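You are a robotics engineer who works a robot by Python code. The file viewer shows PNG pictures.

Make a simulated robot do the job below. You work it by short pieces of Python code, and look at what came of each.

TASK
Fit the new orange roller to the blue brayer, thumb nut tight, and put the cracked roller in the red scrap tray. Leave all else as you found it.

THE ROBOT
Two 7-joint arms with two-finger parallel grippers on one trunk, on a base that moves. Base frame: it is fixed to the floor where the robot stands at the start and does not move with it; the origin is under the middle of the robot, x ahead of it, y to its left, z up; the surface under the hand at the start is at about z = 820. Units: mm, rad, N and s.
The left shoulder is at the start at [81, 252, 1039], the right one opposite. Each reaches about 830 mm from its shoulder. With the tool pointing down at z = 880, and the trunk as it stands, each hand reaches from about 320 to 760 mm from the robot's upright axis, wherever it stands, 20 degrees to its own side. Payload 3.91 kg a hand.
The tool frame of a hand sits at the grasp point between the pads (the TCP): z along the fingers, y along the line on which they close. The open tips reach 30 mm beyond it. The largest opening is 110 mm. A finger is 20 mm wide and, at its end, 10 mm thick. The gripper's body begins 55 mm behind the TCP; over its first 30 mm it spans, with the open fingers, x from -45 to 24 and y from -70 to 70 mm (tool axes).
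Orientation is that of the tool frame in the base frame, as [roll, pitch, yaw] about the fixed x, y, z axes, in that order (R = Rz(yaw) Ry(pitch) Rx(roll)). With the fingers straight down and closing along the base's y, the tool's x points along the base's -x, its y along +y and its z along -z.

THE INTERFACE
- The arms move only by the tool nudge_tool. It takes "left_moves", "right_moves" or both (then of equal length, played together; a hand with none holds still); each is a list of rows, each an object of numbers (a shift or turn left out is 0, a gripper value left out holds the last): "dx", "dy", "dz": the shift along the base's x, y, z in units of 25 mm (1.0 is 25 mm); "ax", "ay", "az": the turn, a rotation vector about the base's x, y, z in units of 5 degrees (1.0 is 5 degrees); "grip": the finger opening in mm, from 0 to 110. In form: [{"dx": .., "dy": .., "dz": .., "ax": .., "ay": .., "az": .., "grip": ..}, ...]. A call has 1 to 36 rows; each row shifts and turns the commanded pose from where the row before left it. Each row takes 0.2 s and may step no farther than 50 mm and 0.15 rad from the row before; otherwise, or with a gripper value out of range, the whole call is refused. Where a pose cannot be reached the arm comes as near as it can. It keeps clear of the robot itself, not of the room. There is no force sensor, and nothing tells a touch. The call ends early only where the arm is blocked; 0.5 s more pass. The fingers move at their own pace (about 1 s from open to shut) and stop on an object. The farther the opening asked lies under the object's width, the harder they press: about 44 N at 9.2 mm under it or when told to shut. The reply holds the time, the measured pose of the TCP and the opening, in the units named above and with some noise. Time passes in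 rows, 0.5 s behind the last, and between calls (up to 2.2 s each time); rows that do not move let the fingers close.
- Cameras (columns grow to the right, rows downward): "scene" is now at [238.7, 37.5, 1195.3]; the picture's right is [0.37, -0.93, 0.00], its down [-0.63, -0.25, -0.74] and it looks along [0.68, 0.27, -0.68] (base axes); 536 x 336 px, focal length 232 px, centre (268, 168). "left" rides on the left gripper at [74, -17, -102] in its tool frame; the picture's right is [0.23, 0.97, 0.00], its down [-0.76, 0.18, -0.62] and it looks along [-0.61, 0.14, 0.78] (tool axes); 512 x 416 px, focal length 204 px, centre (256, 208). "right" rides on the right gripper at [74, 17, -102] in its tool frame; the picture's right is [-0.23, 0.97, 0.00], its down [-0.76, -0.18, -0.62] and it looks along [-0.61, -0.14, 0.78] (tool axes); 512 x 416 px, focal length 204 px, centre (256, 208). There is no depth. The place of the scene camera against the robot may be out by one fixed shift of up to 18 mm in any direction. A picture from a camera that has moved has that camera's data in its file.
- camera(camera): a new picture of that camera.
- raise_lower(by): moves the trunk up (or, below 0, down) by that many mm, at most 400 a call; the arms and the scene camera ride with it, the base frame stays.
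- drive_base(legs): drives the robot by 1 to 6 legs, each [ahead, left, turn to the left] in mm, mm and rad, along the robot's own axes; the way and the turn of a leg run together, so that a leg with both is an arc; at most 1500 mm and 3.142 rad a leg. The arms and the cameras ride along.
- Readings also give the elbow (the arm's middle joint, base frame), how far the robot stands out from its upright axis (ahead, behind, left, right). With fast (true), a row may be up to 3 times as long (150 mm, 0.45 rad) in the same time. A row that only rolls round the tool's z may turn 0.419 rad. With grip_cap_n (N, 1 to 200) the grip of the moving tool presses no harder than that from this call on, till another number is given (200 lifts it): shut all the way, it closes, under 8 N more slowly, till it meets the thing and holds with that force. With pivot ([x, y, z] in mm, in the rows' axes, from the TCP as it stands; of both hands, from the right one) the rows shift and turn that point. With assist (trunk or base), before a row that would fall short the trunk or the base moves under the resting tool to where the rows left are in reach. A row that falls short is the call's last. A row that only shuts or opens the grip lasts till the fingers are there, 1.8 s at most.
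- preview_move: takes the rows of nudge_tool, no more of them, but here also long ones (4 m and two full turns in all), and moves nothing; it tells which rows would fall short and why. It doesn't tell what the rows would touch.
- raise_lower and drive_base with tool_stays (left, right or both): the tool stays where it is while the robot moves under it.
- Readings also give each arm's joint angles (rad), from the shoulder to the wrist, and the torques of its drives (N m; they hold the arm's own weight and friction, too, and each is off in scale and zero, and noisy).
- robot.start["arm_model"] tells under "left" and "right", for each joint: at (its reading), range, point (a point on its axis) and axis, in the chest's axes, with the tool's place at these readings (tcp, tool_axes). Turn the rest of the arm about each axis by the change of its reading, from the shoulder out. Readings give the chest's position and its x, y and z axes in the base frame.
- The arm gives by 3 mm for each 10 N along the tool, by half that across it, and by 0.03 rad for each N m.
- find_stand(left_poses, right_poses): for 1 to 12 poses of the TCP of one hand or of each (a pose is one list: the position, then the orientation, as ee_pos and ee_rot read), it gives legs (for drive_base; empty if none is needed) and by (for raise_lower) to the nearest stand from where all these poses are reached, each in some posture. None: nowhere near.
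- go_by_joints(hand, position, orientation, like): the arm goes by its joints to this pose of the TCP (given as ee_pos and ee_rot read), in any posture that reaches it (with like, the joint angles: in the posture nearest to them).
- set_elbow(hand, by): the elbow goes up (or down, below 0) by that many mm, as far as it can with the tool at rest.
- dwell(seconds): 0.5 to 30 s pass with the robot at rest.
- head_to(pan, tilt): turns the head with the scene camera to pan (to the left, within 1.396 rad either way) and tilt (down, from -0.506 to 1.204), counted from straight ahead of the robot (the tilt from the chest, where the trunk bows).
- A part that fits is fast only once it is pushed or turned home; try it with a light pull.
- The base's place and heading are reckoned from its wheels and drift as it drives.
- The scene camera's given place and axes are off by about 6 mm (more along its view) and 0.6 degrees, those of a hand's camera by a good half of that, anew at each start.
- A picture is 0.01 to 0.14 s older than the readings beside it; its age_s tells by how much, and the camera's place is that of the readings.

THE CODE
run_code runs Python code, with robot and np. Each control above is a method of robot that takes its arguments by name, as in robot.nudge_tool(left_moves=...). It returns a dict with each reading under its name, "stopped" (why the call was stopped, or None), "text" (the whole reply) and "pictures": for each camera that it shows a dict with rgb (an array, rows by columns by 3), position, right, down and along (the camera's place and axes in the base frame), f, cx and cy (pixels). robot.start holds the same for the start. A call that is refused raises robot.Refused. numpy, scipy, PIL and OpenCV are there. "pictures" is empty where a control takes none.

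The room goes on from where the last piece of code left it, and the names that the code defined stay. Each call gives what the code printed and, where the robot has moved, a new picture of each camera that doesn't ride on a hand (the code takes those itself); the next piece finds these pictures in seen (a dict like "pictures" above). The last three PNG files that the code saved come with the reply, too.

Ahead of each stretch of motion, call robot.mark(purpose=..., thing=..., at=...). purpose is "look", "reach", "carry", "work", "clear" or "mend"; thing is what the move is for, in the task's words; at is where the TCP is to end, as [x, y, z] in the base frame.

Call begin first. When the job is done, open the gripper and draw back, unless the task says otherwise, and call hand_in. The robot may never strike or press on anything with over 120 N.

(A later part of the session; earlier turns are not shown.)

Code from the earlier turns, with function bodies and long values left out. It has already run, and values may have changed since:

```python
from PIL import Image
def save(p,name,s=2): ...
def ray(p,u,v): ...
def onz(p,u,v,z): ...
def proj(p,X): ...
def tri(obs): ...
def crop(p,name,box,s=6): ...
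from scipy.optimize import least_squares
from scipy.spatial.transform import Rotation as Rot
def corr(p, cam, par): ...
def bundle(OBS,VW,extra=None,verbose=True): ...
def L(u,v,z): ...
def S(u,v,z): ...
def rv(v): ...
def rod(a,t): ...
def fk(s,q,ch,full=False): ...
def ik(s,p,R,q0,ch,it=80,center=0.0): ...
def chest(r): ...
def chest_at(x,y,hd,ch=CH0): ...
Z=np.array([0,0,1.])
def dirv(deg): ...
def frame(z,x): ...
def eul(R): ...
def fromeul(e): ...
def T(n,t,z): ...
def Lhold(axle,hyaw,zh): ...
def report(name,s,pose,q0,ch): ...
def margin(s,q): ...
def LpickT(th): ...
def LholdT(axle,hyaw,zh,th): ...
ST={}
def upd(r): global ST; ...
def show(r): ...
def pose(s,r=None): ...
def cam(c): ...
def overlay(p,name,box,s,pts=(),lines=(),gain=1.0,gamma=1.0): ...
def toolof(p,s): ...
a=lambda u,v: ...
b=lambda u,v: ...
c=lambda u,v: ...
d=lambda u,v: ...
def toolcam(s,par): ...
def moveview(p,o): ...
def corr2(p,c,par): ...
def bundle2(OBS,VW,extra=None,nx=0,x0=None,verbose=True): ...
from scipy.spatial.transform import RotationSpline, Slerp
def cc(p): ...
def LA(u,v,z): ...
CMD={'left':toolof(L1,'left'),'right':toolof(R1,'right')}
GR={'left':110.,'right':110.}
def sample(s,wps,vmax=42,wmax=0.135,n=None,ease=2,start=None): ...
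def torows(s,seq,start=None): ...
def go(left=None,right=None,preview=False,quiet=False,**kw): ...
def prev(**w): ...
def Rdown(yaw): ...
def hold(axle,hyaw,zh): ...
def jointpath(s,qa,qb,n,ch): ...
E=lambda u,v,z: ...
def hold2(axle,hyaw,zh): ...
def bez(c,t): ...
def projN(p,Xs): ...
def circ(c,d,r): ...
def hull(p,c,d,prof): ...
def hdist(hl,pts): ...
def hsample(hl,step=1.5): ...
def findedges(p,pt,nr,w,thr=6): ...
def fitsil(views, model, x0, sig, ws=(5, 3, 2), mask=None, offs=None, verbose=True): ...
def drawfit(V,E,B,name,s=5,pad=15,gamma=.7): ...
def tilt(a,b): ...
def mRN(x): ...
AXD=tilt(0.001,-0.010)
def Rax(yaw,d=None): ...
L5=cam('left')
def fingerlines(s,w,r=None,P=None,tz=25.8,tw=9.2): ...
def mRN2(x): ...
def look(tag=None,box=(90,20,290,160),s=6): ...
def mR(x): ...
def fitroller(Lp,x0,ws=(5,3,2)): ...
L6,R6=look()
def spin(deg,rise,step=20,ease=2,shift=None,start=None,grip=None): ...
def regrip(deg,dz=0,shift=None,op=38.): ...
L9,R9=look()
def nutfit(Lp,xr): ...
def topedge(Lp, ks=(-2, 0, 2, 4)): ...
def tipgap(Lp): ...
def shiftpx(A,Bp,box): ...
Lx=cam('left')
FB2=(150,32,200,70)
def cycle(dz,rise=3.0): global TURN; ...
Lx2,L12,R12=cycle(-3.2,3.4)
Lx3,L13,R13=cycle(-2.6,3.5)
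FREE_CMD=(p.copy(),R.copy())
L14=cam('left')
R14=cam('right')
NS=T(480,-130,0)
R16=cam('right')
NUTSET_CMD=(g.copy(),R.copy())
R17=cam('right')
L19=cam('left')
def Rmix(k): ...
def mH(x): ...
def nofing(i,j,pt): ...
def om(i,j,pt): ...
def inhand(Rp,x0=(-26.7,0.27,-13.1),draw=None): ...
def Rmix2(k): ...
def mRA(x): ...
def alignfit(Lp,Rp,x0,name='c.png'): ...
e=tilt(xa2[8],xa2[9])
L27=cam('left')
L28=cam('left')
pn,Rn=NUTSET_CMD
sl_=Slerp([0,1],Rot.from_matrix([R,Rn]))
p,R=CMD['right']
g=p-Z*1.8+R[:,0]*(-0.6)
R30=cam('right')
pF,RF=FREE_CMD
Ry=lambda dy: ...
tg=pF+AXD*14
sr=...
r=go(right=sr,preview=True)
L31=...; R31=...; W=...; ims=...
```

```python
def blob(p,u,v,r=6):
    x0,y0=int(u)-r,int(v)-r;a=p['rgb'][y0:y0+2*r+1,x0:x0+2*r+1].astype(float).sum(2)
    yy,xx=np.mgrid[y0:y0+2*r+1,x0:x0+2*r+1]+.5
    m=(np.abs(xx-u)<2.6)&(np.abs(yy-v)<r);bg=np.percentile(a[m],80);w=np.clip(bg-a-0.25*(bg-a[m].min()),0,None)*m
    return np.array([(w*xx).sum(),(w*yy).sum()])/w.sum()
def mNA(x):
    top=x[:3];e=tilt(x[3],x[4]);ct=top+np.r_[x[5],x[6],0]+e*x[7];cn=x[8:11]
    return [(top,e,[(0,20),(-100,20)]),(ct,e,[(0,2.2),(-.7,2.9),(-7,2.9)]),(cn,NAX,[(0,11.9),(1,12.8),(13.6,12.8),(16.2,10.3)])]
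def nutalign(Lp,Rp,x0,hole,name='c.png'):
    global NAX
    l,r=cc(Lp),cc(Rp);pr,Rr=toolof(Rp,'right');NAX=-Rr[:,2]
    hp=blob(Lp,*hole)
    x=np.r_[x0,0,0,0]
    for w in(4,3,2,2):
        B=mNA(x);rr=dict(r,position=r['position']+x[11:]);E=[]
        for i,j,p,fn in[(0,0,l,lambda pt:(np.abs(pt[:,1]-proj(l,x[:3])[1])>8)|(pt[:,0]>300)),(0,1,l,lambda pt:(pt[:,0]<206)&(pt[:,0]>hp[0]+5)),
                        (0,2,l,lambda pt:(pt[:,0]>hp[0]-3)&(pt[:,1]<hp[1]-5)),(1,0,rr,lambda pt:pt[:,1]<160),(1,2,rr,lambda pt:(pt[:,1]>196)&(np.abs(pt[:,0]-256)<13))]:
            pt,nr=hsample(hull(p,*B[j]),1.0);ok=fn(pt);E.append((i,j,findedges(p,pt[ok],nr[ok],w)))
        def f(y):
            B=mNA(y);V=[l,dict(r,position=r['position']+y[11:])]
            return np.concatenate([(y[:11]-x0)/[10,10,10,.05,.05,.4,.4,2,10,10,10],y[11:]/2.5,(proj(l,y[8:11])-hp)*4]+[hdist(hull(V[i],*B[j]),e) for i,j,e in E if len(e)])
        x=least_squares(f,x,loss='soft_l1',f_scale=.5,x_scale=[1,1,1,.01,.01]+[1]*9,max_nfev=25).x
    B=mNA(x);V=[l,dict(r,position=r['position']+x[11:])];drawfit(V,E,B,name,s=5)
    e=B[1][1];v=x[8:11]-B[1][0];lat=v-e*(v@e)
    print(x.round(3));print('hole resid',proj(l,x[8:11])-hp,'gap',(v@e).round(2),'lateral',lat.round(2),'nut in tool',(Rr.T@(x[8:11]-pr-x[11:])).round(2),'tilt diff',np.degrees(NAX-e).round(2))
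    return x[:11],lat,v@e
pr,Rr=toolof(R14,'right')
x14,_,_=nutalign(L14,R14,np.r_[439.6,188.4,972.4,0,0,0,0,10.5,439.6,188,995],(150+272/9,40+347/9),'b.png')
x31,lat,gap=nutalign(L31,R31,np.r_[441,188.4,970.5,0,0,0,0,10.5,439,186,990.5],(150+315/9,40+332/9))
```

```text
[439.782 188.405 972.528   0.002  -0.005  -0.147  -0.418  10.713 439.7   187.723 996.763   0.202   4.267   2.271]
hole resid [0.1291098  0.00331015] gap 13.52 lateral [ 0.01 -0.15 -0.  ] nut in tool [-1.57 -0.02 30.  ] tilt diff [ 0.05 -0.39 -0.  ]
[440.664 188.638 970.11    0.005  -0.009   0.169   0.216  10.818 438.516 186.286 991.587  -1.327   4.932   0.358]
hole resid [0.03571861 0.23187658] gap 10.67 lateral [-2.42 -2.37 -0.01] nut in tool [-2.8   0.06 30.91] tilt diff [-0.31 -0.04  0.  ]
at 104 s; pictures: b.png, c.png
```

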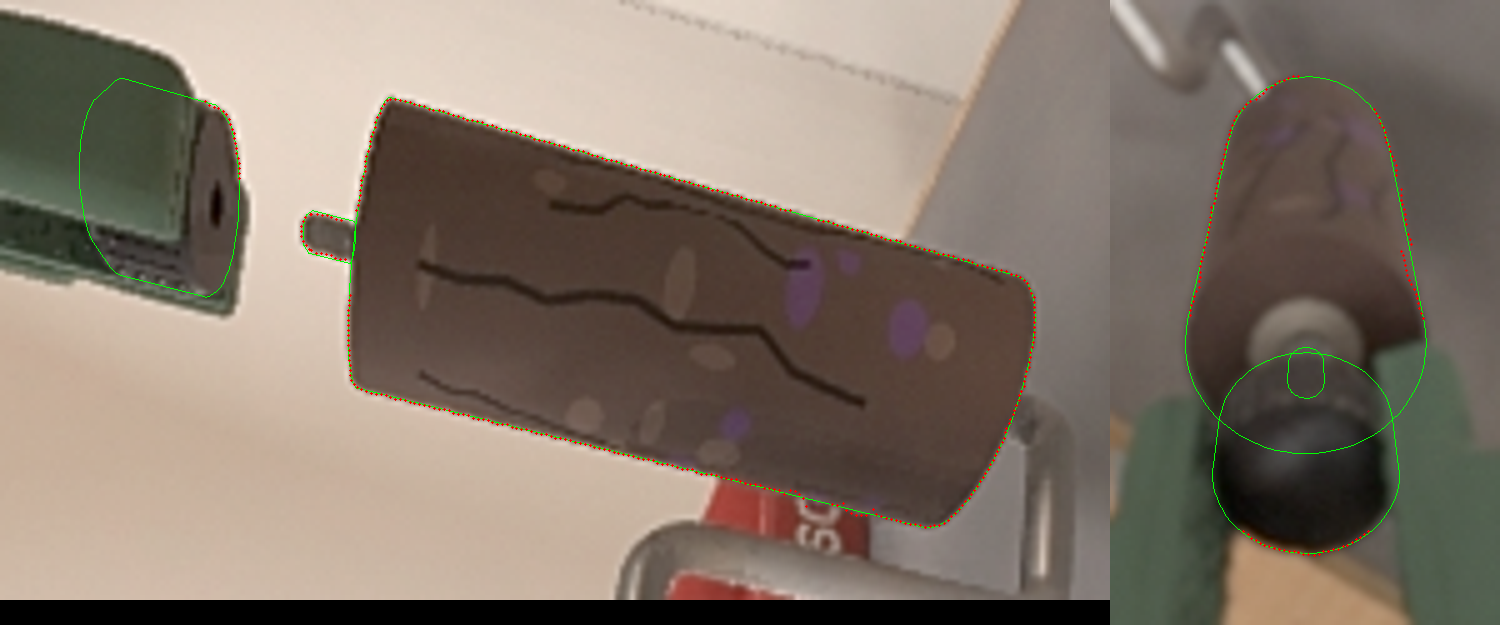

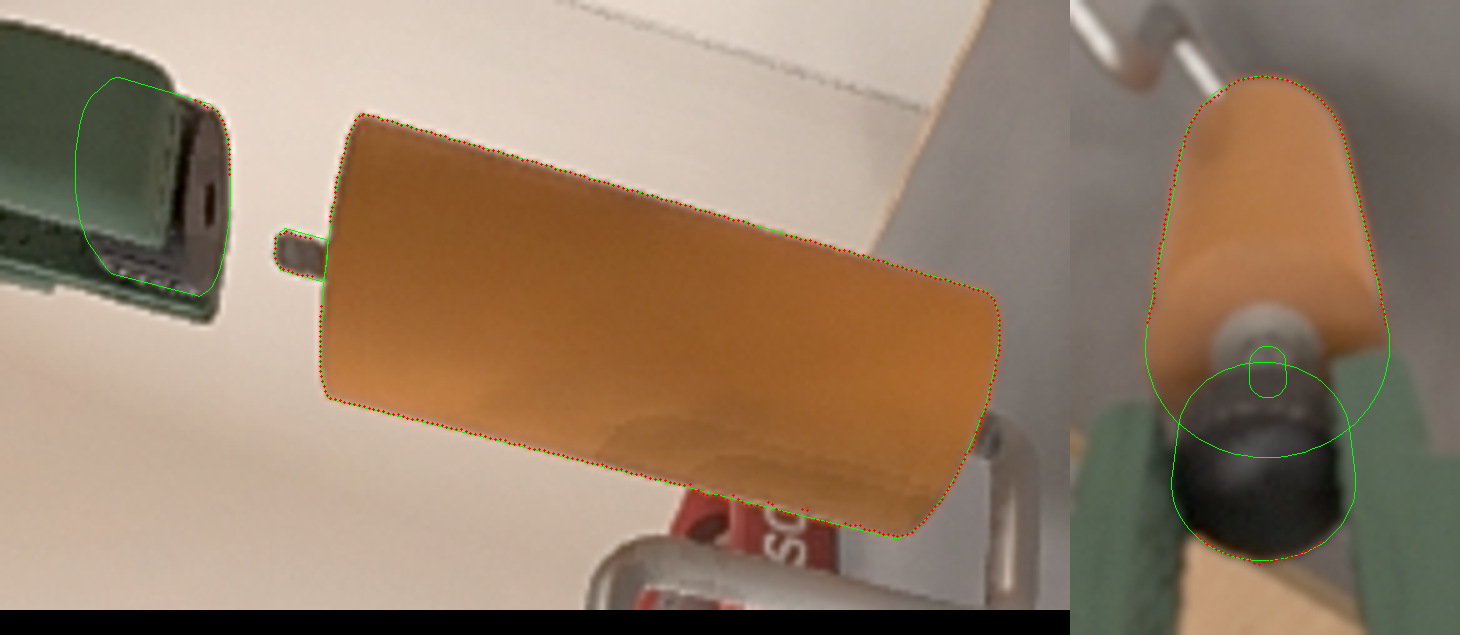

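```python
p,R=CMD['right'];e=tilt(x31[3],x31[4]);mv_=-lat*0.9-e*8.0
robot.mark(purpose='work',thing='thumb nut',at=(p-e*21).tolist())
go(right=[(p+mv_*[.6,.6,.4],R,None),(p+mv_,R,None)],quiet=True)
L32=cam('left');R32=cam('right')
x0=x31.copy();x0[8:11]+=mv_;hp=proj(cc(L32),x0[8:11]);print((hp-[150,40])*12)
overlay(L32,'a.png',(150,40,230,120),12,gamma=.55)
x32,lat,gap=nutalign(L32,R32,x0,hp)
```

```text
right err [-0.2 -1.   2.1] [0.04 0.12 0.3 ] grip 23.7
[544.21869862 531.22414281]
[440.723 188.671 970.105   0.004  -0.009   0.222   0.253  10.365 439.909 189.085 983.813  -0.534   3.994  -1.774]
hole resid [-0.05247304  0.33382965] gap 3.34 lateral [-1.09  0.28  0.01] nut in tool [-2.3  -0.36 30.2 ] tilt diff [-0.21 -0.15 -0.  ]
at 104 s; pictures: scene, a.png, c.png
```

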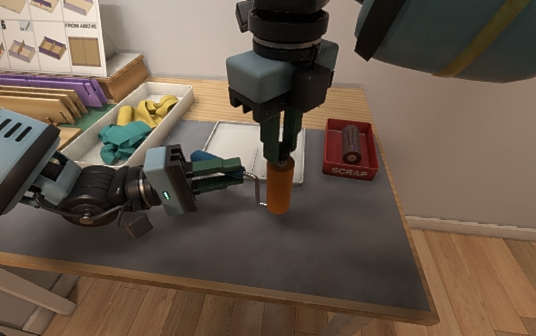

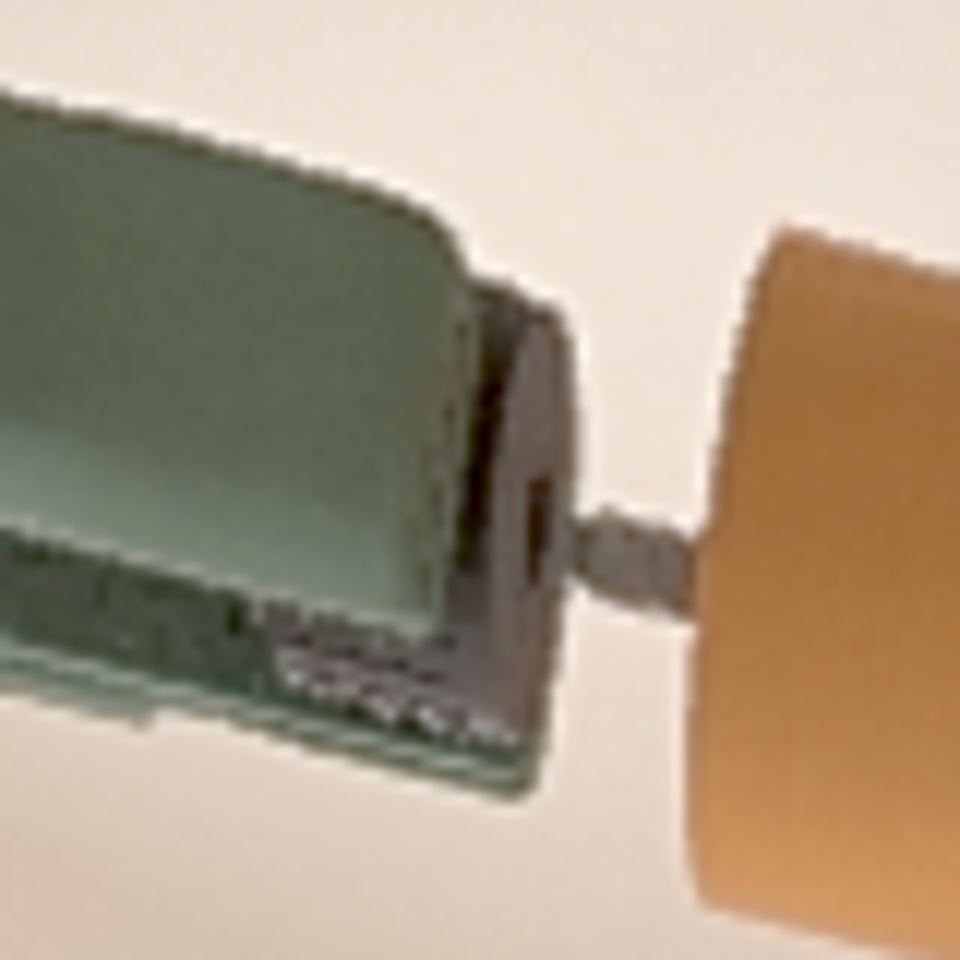

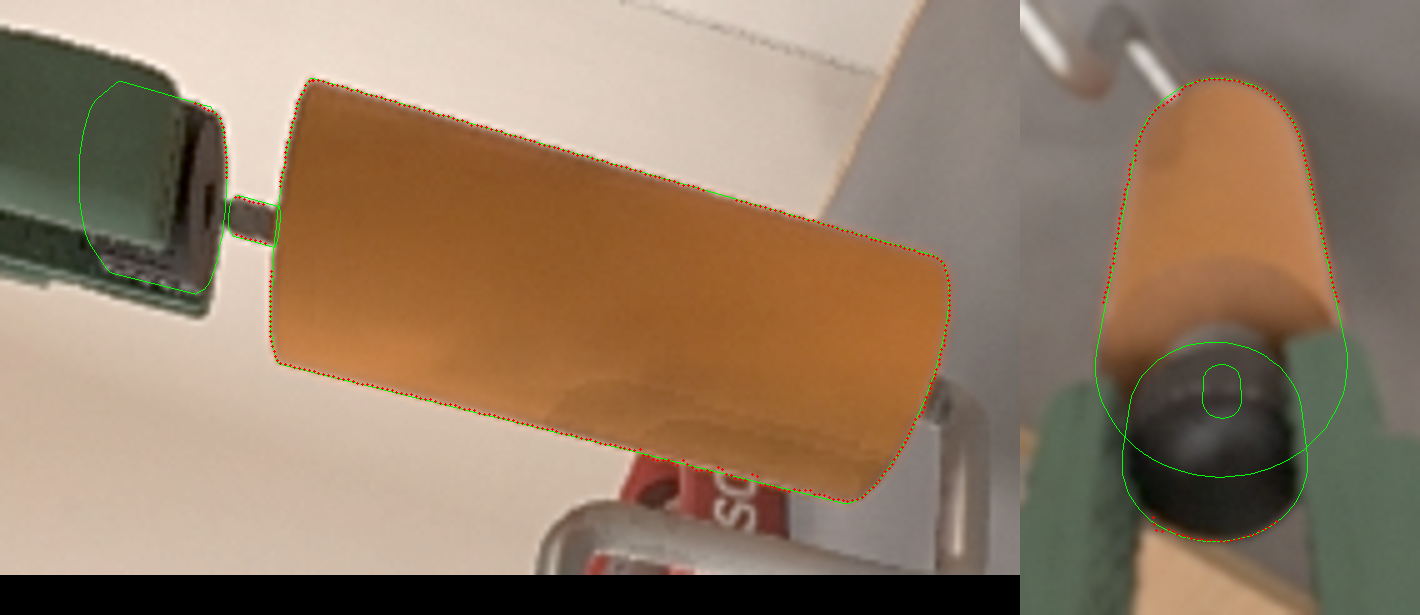

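```python
p,R=CMD['right'];mv_=np.array([1.1,-0.1,-1.8])
go(right=[(p+mv_,R,None)],quiet=True)
L33=cam('left');R33=cam('right')
x0=x32.copy();x0[8:11]+=mv_;hp=proj(cc(L33),x0[8:11]);print((hp-[150,40])*12)
overlay(L33,'a.png',(150,40,230,120),12,gamma=.55)
x33,lat,gap=nutalign(L33,R33,x0,hp)
```

```text
right err [ 2.  -2.5  1.4] [0.   0.01 0.3 ] grip 23.7
[568.05083413 550.66385976]
[440.613 188.563 970.122   0.004  -0.009   0.252   0.276  10.365 442.504 188.24  982.446  -0.132   4.9    -0.175]
hole resid [0.06112258 0.10633293] gap 1.97 lateral [ 1.59 -0.49 -0.01] nut in tool [-2.51  0.07 30.57] tilt diff [-0.28 -0.17 -0.  ]
at 105 s; pictures: scene, a.png, c.png
```

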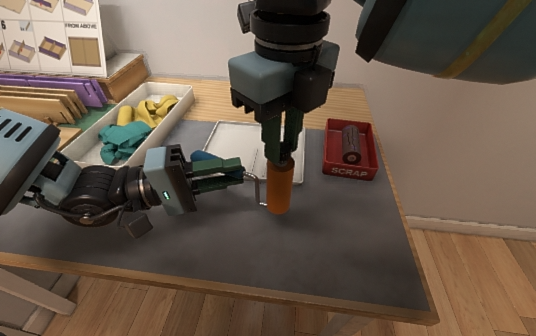

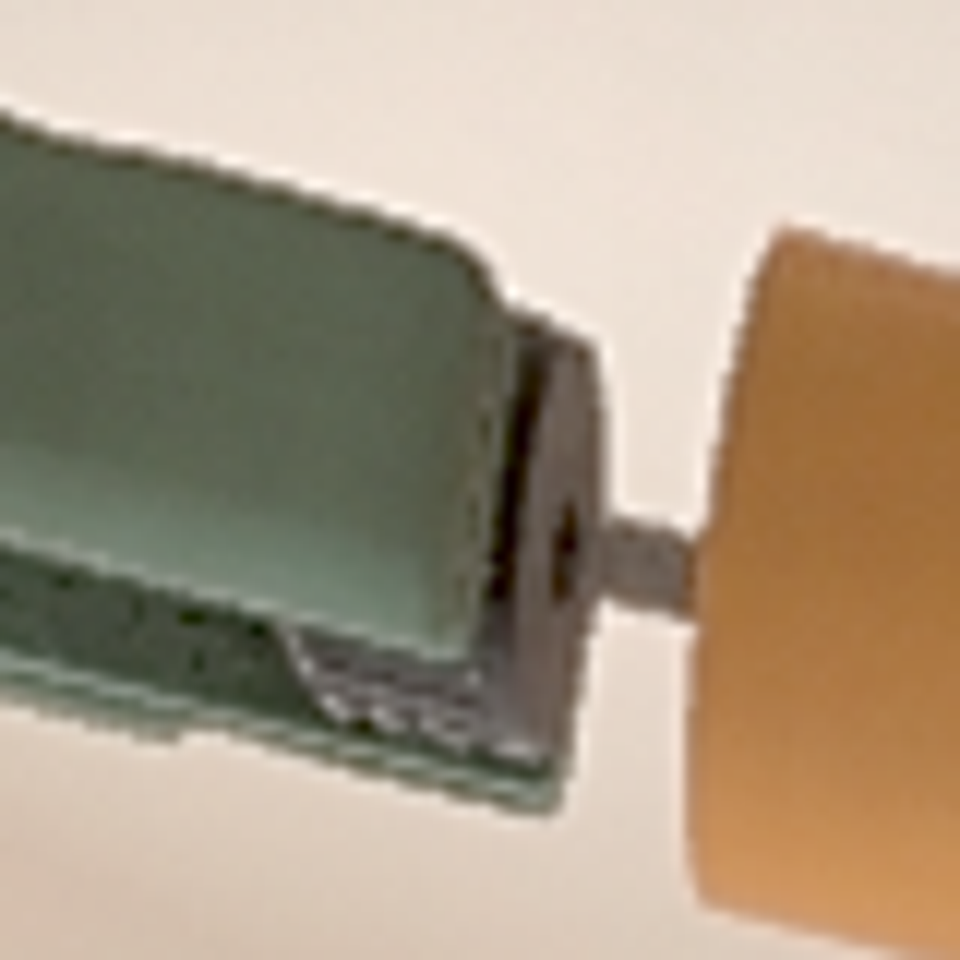

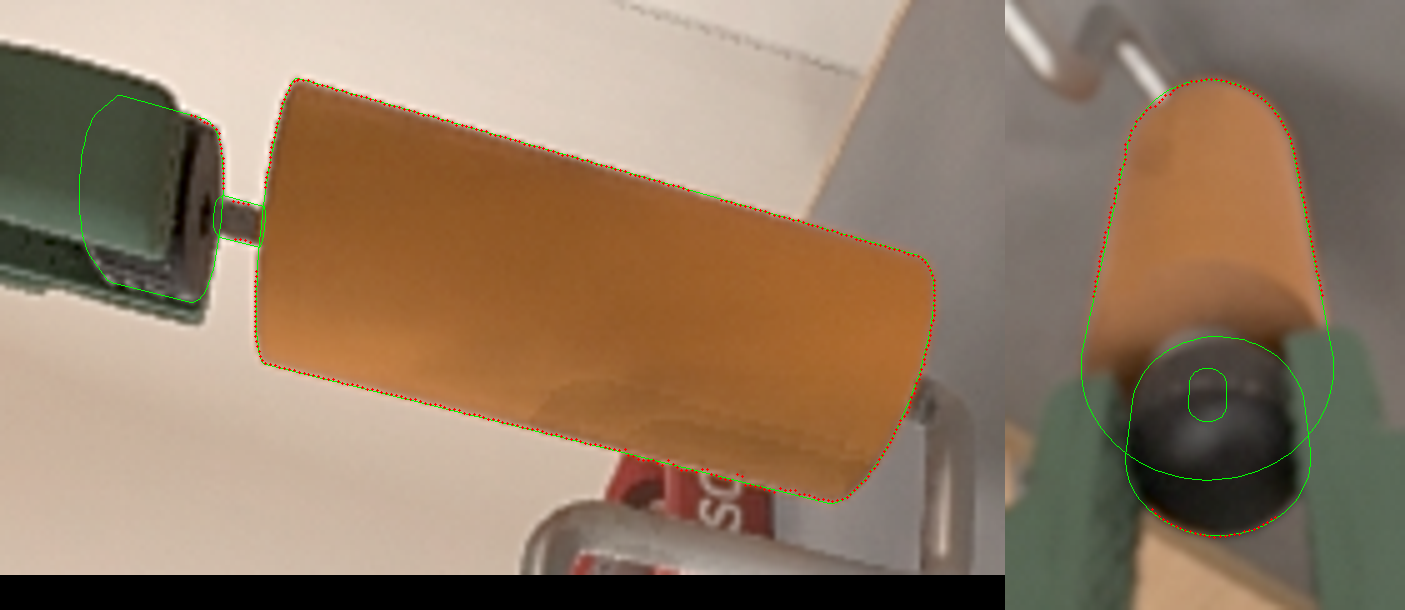

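```python
p,R=CMD['right'];p1=p+[-0.9,0.3,0]
go(right=[(p1-e*k,R,None) for k in(0.5,2,3.5,5)],quiet=True)
L34=cam('left');R34=cam('right')
overlay(L34,'a.png',(150,40,230,120),12,gamma=.55);overlay(R34,'b.png',(200,120,310,230),7,gamma=.6)
print(shiftpx(L33,L34,(150,48,190,75)),shiftpx(L33,L34,(335,125,355,170)),toolof(L34,'left')[0],eul(toolof(L34,'left')[1]),eul(toolof(L33,'left')[1]))
```

```text
right err [ 1.7 -0.6  1.6] [0.   0.01 0.3 ] grip 23.7
(array([6.5, 1. ]), 0.997) (array([0., 0.]), 0.989) [421.02286422 277.47458689 921.40492815] [-1.57088716 -0.00521676 -2.40678006] [-1.56988544 -0.00576303 -2.40745157]
at 106 s; pictures: scene, a.png, b.png
```

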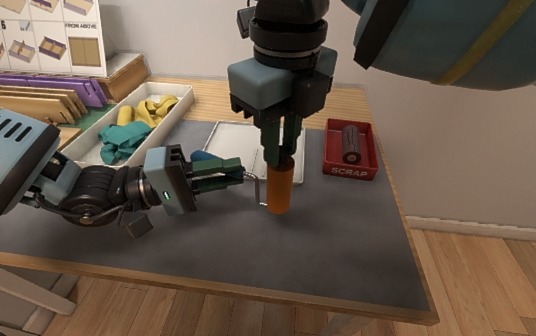

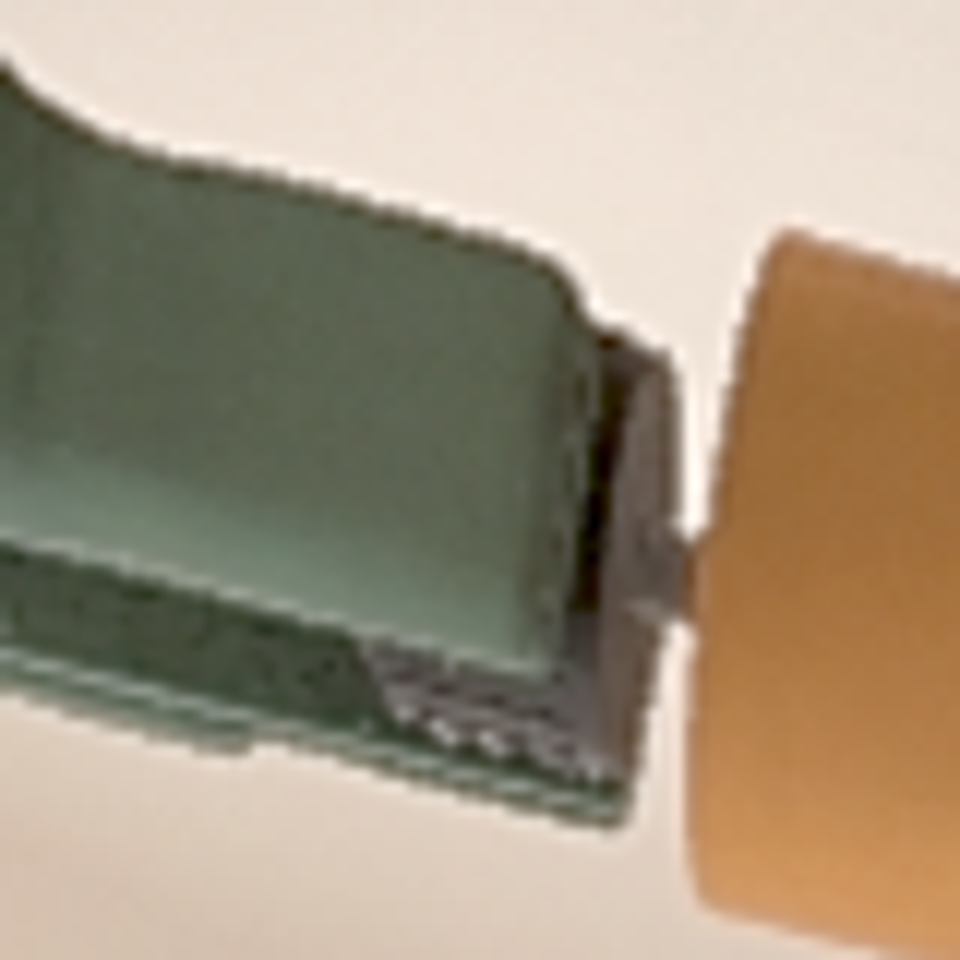

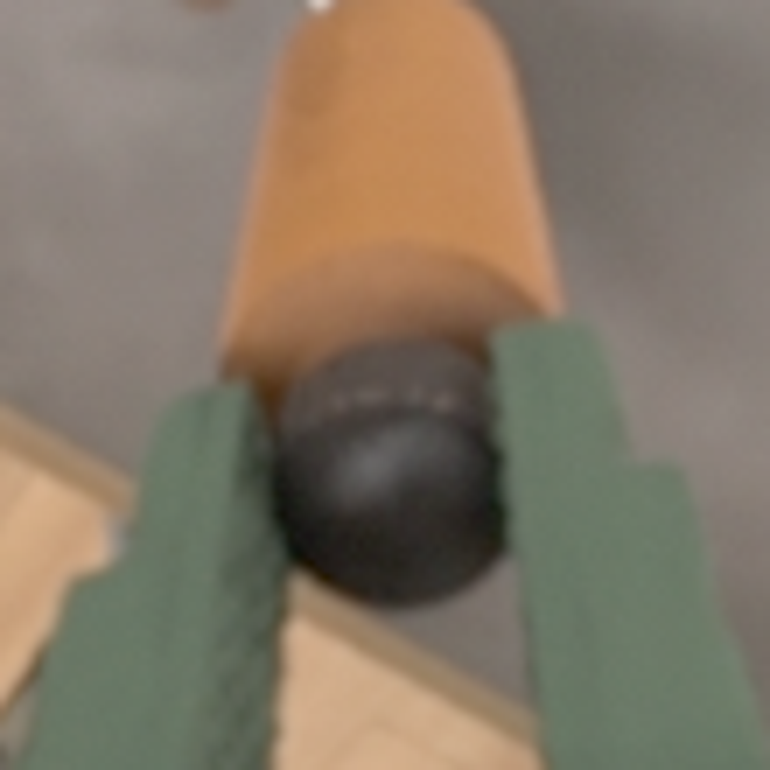

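```python
def spin2(deg,rise,off=(0,0),step=20,ease=2,start=None,grip=None):
    p,R=start or CMD['right'];c=R@np.array([off[0],off[1],0.]);out=[]
    for P_,R_,g_ in spin(deg,rise,step=step,ease=ease,start=(p,R),grip=grip):
        out.append((P_+c-R_@np.array([off[0],off[1],0.]),R_,g_))
    return out
p,R=CMD['right'];e=-R[:,2]
sq=[(p-e*k,R,None) for k in(2,4,4.8)]
sq+=spin2(-320,-1.0,off=(-1.0,0),step=19,start=sq[-1][:2])
try:
    go(right=sq)
except robot.Refused as ex:
    print('refused',ex)
else:
    TT=320
    L35,R35=look();print('top',topedge(L35,(-7,-6,-5,-4)),'brayer',shiftpx(L34,L35,(335,125,355,170)))
```

```text
t 111.0 stopped None
left [419.8, 277.3, 919.5] [-1.576, 0.0, -2.407] grip 23.4 q [-0.246, 2.238, 0.154, 2.26, -1.63, -0.869, -1.625] tq [13.77, 5.64, 7.58, -1.01, -0.09, -2.43, 0.37] elb [150.4, 551.0, 1159.1]
right [442.2, 187.9, 1003.6] [3.137, -0.013, 1.929] grip 23.7 q [2.704, -0.077, -1.792, 1.321, 2.168, -1.466, 2.721] tq [15.39, 3.88, 4.28, -4.8, 0.23, -0.12, 0.0] elb [396.9, -123.5, 1206.6]
base [2.2, 2.3, 0.199] chest [63.4, 13.6, 1050.8] [0.8166, 0.1661, -0.5528] out [529.0, 315.0, 592.0, 311.0]
["right joints allow a turn about the tool's z of: [0.349, -5.76]"]
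right err [ 2.7 -1.2  2.9] [ 0.22 -0.05  0.52] grip 23.7
true L [420.3 276.4 920.3] [-1.575  0.001 -2.406] R [ 442.3  187.7 1003.6] [ 3.139 -0.012  1.927]
top [np.float64(184.12), np.float64(183.83), np.float64(183.37), np.float64(183.32)] brayer (array([-0.75,  1.  ]), 0.877)
at 111 s; pictures: scene, a.png, b.png
```

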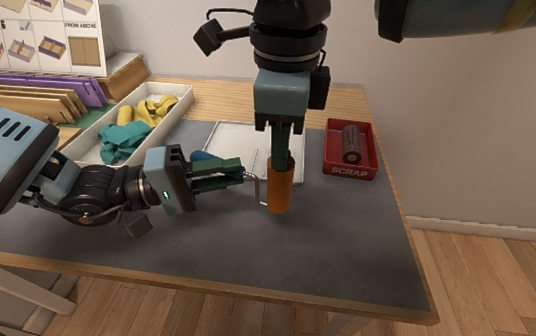

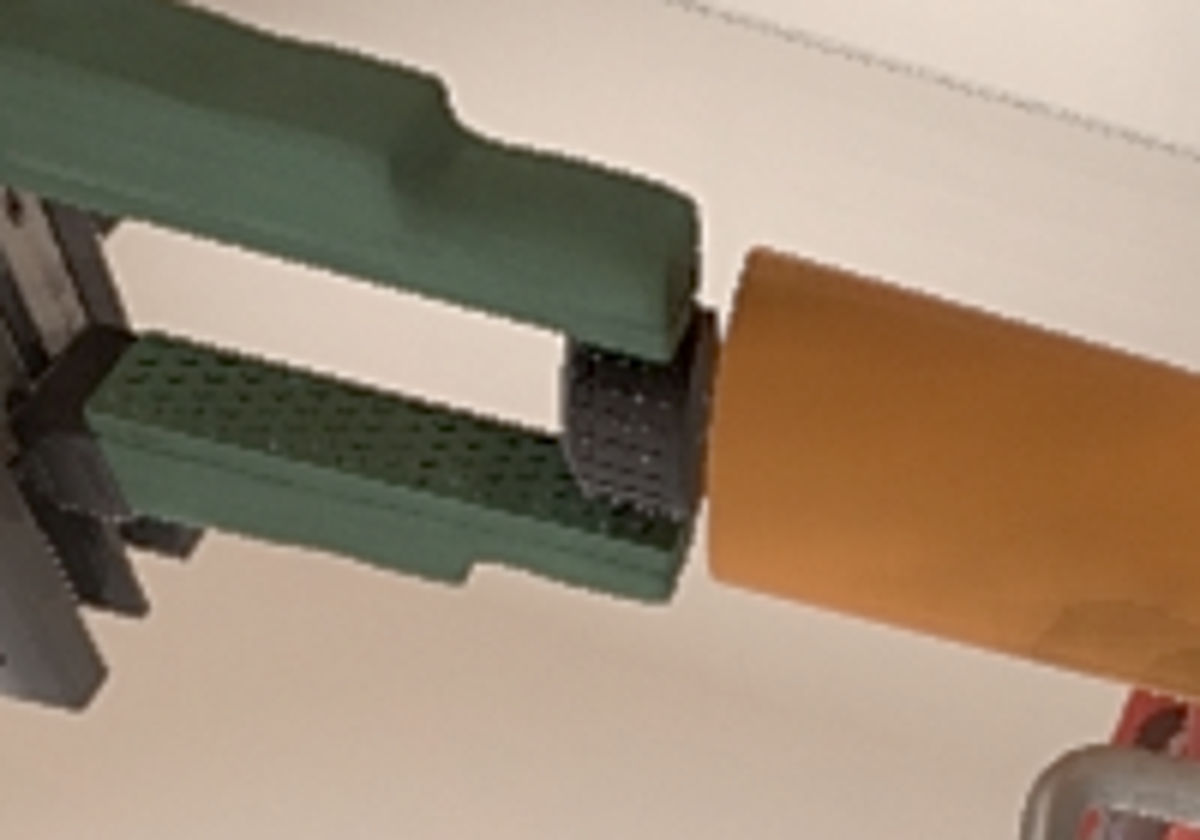

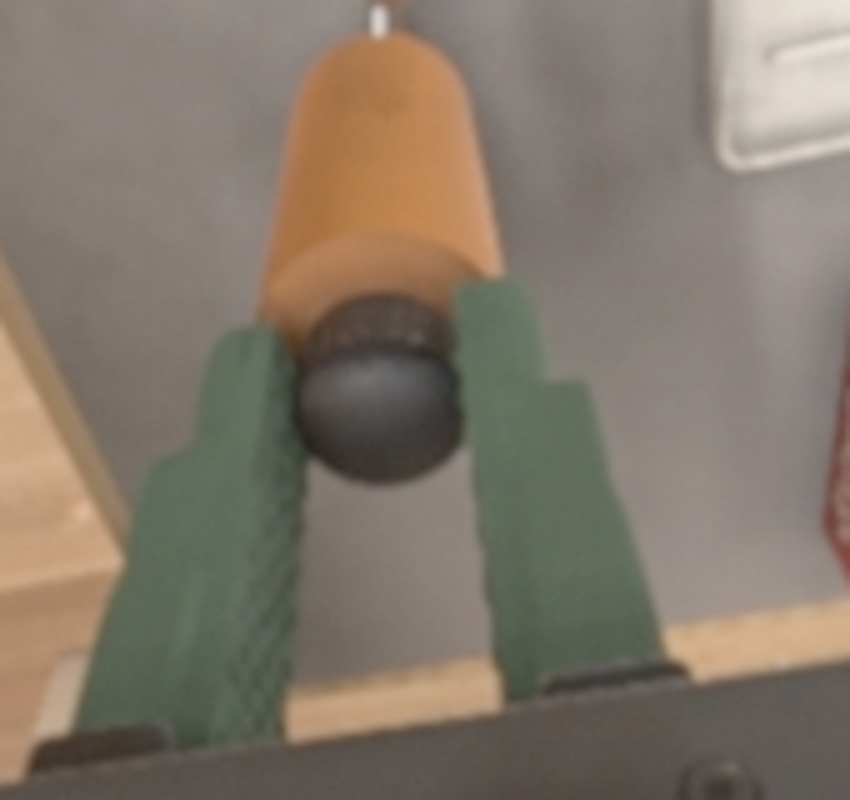

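```python
def nuth(Lp,x0):
    xr=fitroller(Lp,x0,ws=(3,2));l=cc(Lp);c=xr[:3];d=tilt(xr[3],xr[4])
    A=proj(l,c+d*17);n_=proj(l,c+d*27)-A;sc=np.linalg.norm(n_)/10;n_/=np.linalg.norm(n_);t_=np.array([-n_[1],n_[0]])
    e_=findedges(l,np.array([A+n_*4+t_*k for k in np.arange(-4,4.1,1)]),np.array([n_]*9),6)
    h=np.median((e_-A)@n_)/sc;return xr,round(h,2)
for P_ in(L5,L6,L9,Lx,Lx2,Lx3,L35):print(nuth(P_,np.r_[440.3,188.4,970.5,0,-.005])[1])
p,R=CMD['right'];sh=R@np.array([-1.0,0,0])
go(right=regrip(320,0.0,shift=sh),quiet=True)
go(right=spin(-320,-1.2,step=22));TT+=320
L36,R36=look();xr36,h=nuth(L36,x33[:5]);print('h',h,'brayer',shiftpx(L34,L36,(335,125,355,170)))
```

```text
fit [439.4514 187.8256 970.2506  -0.0001  -0.0065] offs [0. 0. 0.]
[(0, 0, 204, np.float64(0.09))]
2.41
fit [440.5404 188.1171 970.2255   0.0039  -0.0077] offs [-0.  0.  0.]
[(0, 0, 206, np.float64(0.11))]
2.5
fit [439.6911 187.9092 970.7113   0.0002  -0.0003] offs [ 0.  0. -0.]
[(0, 0, 203, np.float64(0.1))]
3.38
fit [438.9065 188.3479 970.9067   0.0021  -0.0057] offs [ 0.  0. -0.]
[(0, 0, 203, np.float64(0.1))]
4.42
fit [439.0194 188.5457 970.6537  -0.0008  -0.0036] offs [ 0. -0. -0.]
[(0, 0, 202, np.float64(0.1))]
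5.6
fit [440.1542 188.6329 972.5284   0.0024  -0.004 ] offs [ 0. -0. -0.]
[(0, 0, 206, np.float64(0.1))]
6.42
fit [443.4408 186.2837 967.783    0.0055  -0.026 ] offs [-0.  0.  0.]
[(0, 0, 202, np.float64(0.11))]
6.89
right err [ 1.5 -0.8  3.5] [0.02 0.07 0.3 ] grip 23.7
t 119.1 stopped None
left [420.5, 277.0, 920.7] [-1.573, -0.004, -2.408] grip 23.4 q [-0.236, 2.236, 0.152, 2.265, -1.63, -0.867, -1.618] tq [12.93, 5.6, 6.87, -1.23, -0.36, -2.0, 0.15] elb [148.6, 552.9, 1158.0]
right [441.0, 186.6, 1000.9] [3.139, -0.012, 1.921] grip 23.6 q [2.721, -0.077, -1.813, 1.328, 2.19, -1.449, 2.721] tq [16.73, 3.06, 4.46, -5.34, 0.3, -0.09, -0.02] elb [394.7, -121.0, 1208.3]
base [2.2, 2.3, 0.199] chest [63.6, 13.3, 1048.8] [0.8155, 0.1659, -0.5545] out [528.0, 316.0, 592.0, 311.0]
["right joints allow a turn about the tool's z of: [0.349, -5.76]"]
right err [ 1.1 -1.6  1.5] [0.12 0.04 0.06] grip 23.6
true L [420.3 276.4 920.6] [-1.572 -0.004 -2.405] R [ 442.8  184.5 1001.8] [ 3.137 -0.013  1.922]
fit [442.2626 186.4419 968.5241   0.0065  -0.0228] offs [-0.  0.  0.]
[(0, 0, 202, np.float64(0.12))]
h 5.87 brayer (array([-0.12,  0.5 ]), 0.895)
at 119 s; pictures: scene, a.png, b.png
```

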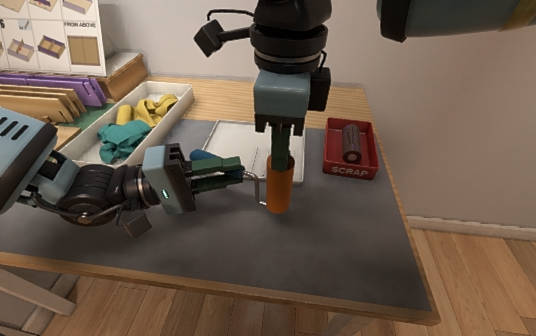

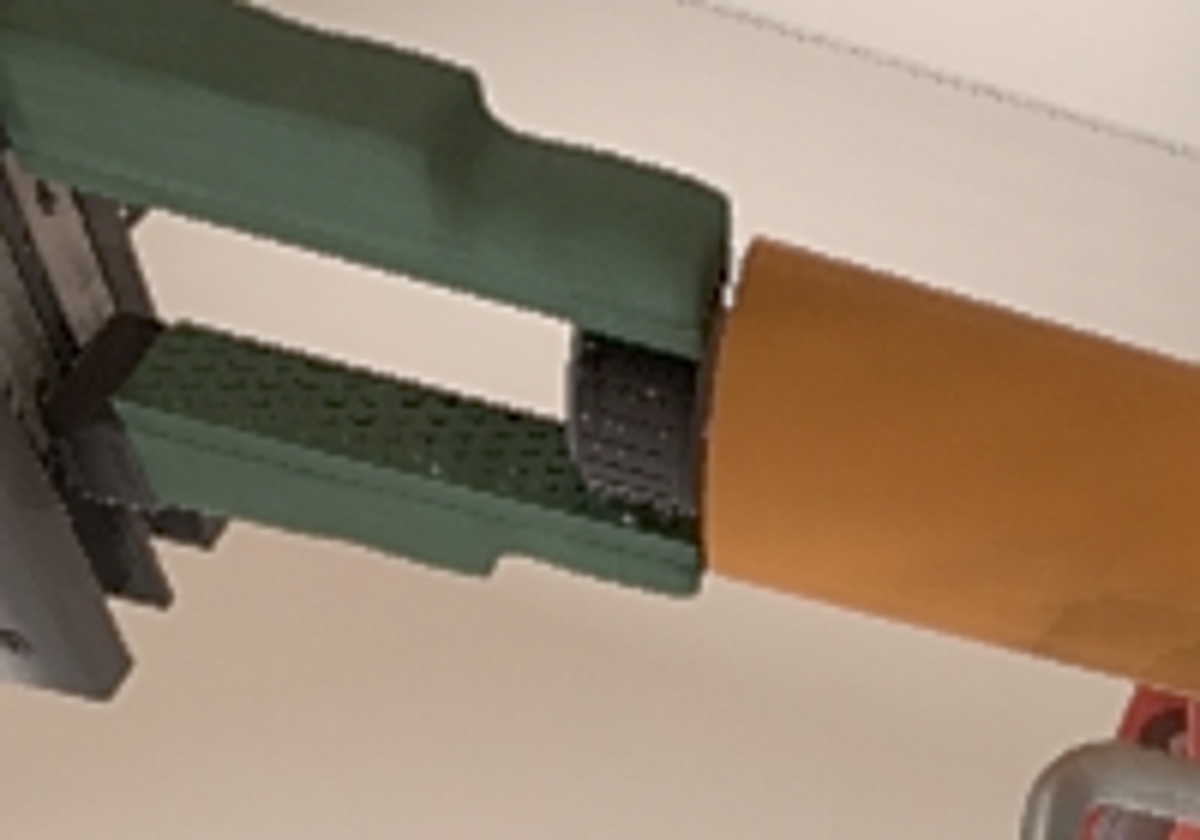

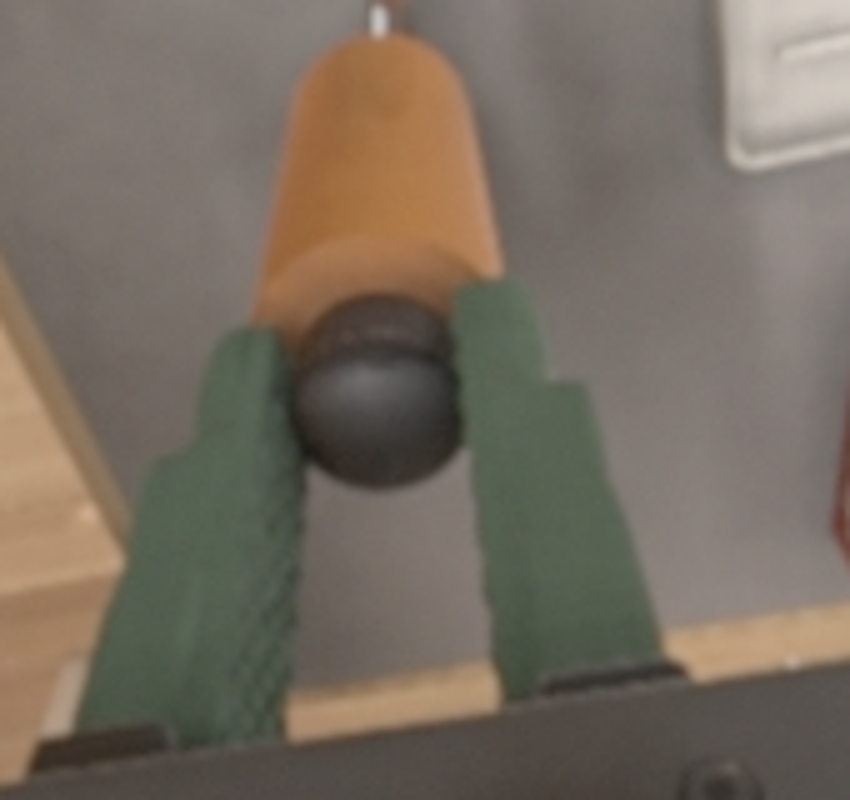

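```python
def tcycle(dz,deg=320,rise=-1.0,back=320,step=22):
    global TT
    go(right=regrip(back,dz),quiet=True)
    go(right=spin(-deg,rise,step=step));TT+=deg
    Lp,Rp=look();xr,h=nuth(Lp,np.r_[441.5,187.5,969.5,0.004,-.015]);print('h',h,'turned',TT,'brayer',shiftpx(L34,Lp,(335,125,355,170)),'finger',shiftpx(L6,Lp,FB2))
    return Lp,Rp
L37,R37=tcycle(2.8)
```

```text
right err [ 2.3 -0.9  0.5] [0.09 0.1  0.36] grip 23.8
t 127.2 stopped None
left [420.4, 276.9, 921.2] [-1.573, -0.004, -2.408] grip 23.4 q [-0.234, 2.236, 0.152, 2.265, -1.628, -0.867, -1.618] tq [12.5, 6.12, 6.15, -1.11, -0.15, -1.67, 0.1] elb [148.3, 551.9, 1161.1]
right [439.8, 187.7, 1002.2] [3.137, -0.012, 1.923] grip 23.8 q [2.721, -0.08, -1.812, 1.323, 2.189, -1.454, 2.719] tq [17.28, 3.88, 4.59, -6.08, 0.16, -0.22, -0.03] elb [395.5, -120.5, 1206.6]
base [2.2, 2.3, 0.199] chest [61.8, 13.1, 1048.7] [0.8154, 0.1658, -0.5547] out [529.0, 316.0, 593.0, 311.0]
["right joints allow a turn about the tool's z of: [0.349, -5.76]"]
right err [-0.1 -0.5  1. ] [ 0.16 -0.07  0.18] grip 23.8
true L [419.9 276.5 920.4] [-1.571 -0.005 -2.406] R [ 442.5  185.8 1002.3] [ 3.137 -0.012  1.922]
fit [442.4146 186.5437 968.4392   0.0115  -0.0251] offs [-0.  0.  0.]
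[(0, 0, 201, np.float64(0.13))]
h 4.84 turned 960 brayer (array([-0.38,  0.75]), 0.887) finger (array([0.12, 2.88]), 0.994)
at 127 s; pictures: scene, a.png, b.png
```

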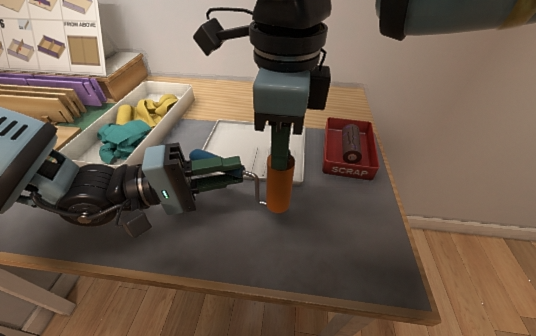

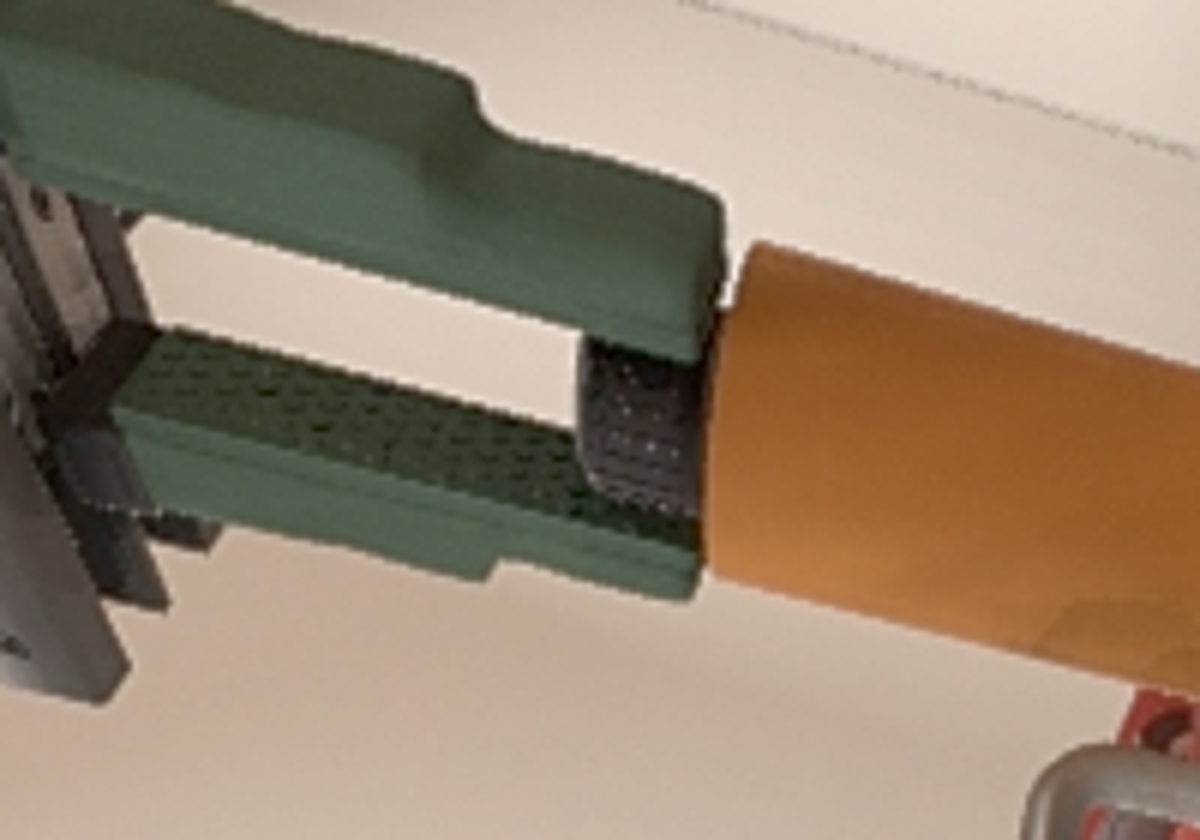

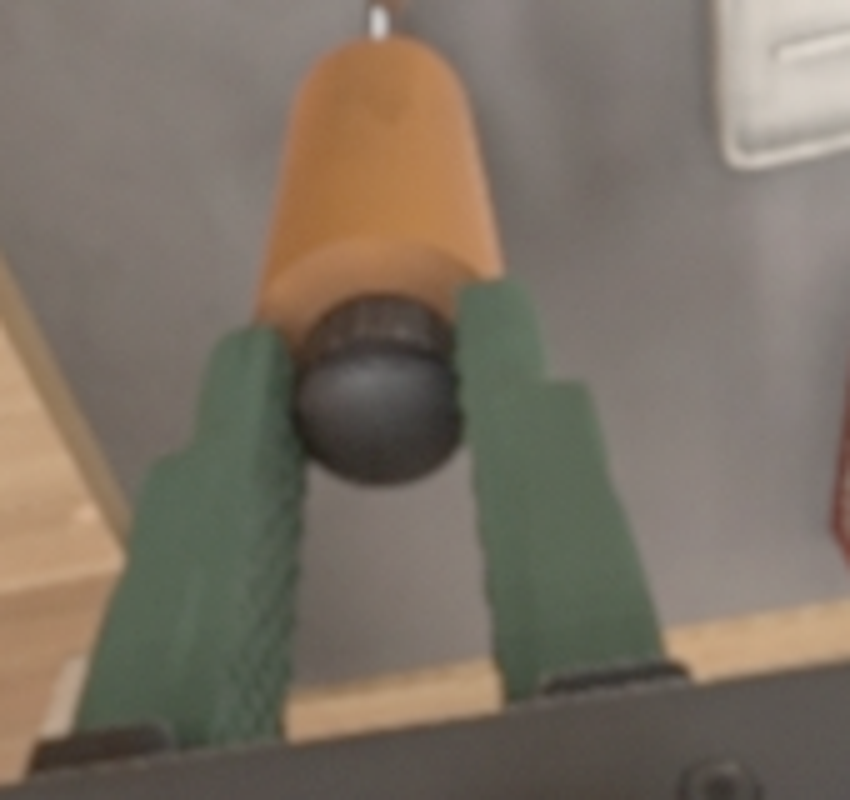

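```python
L38,R38=tcycle(0.5,rise=-0.8)
```

```text
right err [ 0.2 -0.9  0.2] [-0.03  0.27  0.02] grip 23.8
t 135.5 stopped None
left [420.5, 277.2, 920.8] [-1.571, -0.006, -2.405] grip 23.4 q [-0.248, 2.236, 0.155, 2.262, -1.63, -0.873, -1.621] tq [13.25, 5.9, 6.82, -0.69, -0.4, -1.8, 0.18] elb [146.9, 551.1, 1158.0]
right [441.7, 187.6, 1001.6] [3.138, -0.011, 1.916] grip 23.8 q [2.702, -0.077, -1.799, 1.328, 2.168, -1.457, 2.735] tq [17.36, 4.1, 4.91, -5.45, 0.2, -0.05, -0.02] elb [395.1, -122.6, 1205.0]
base [2.3, 2.3, 0.199] chest [63.0, 12.8, 1051.6] [0.8165, 0.1661, -0.5529] out [529.0, 315.0, 592.0, 311.0]
["right joints allow a turn about the tool's z of: [0.349, -5.76]"]
right err [ 1.8 -0.6  0.7] [ 0.09 -0.04 -0.22] grip 23.8
true L [419.9 276.8 919.9] [-1.571 -0.006 -2.406] R [443.3 186.4 999.5] [ 3.14  -0.01   1.914]
fit [442.4394 186.8468 967.9204   0.0079  -0.0213] offs [-0.  0.  0.]
[(0, 0, 201, np.float64(0.11))]
h 4.14 turned 1280 brayer (array([-0.25,  0.75]), 0.881) finger (array([2.25, 3.  ]), 0.995)
at 135 s; pictures: scene, a.png, b.png
```

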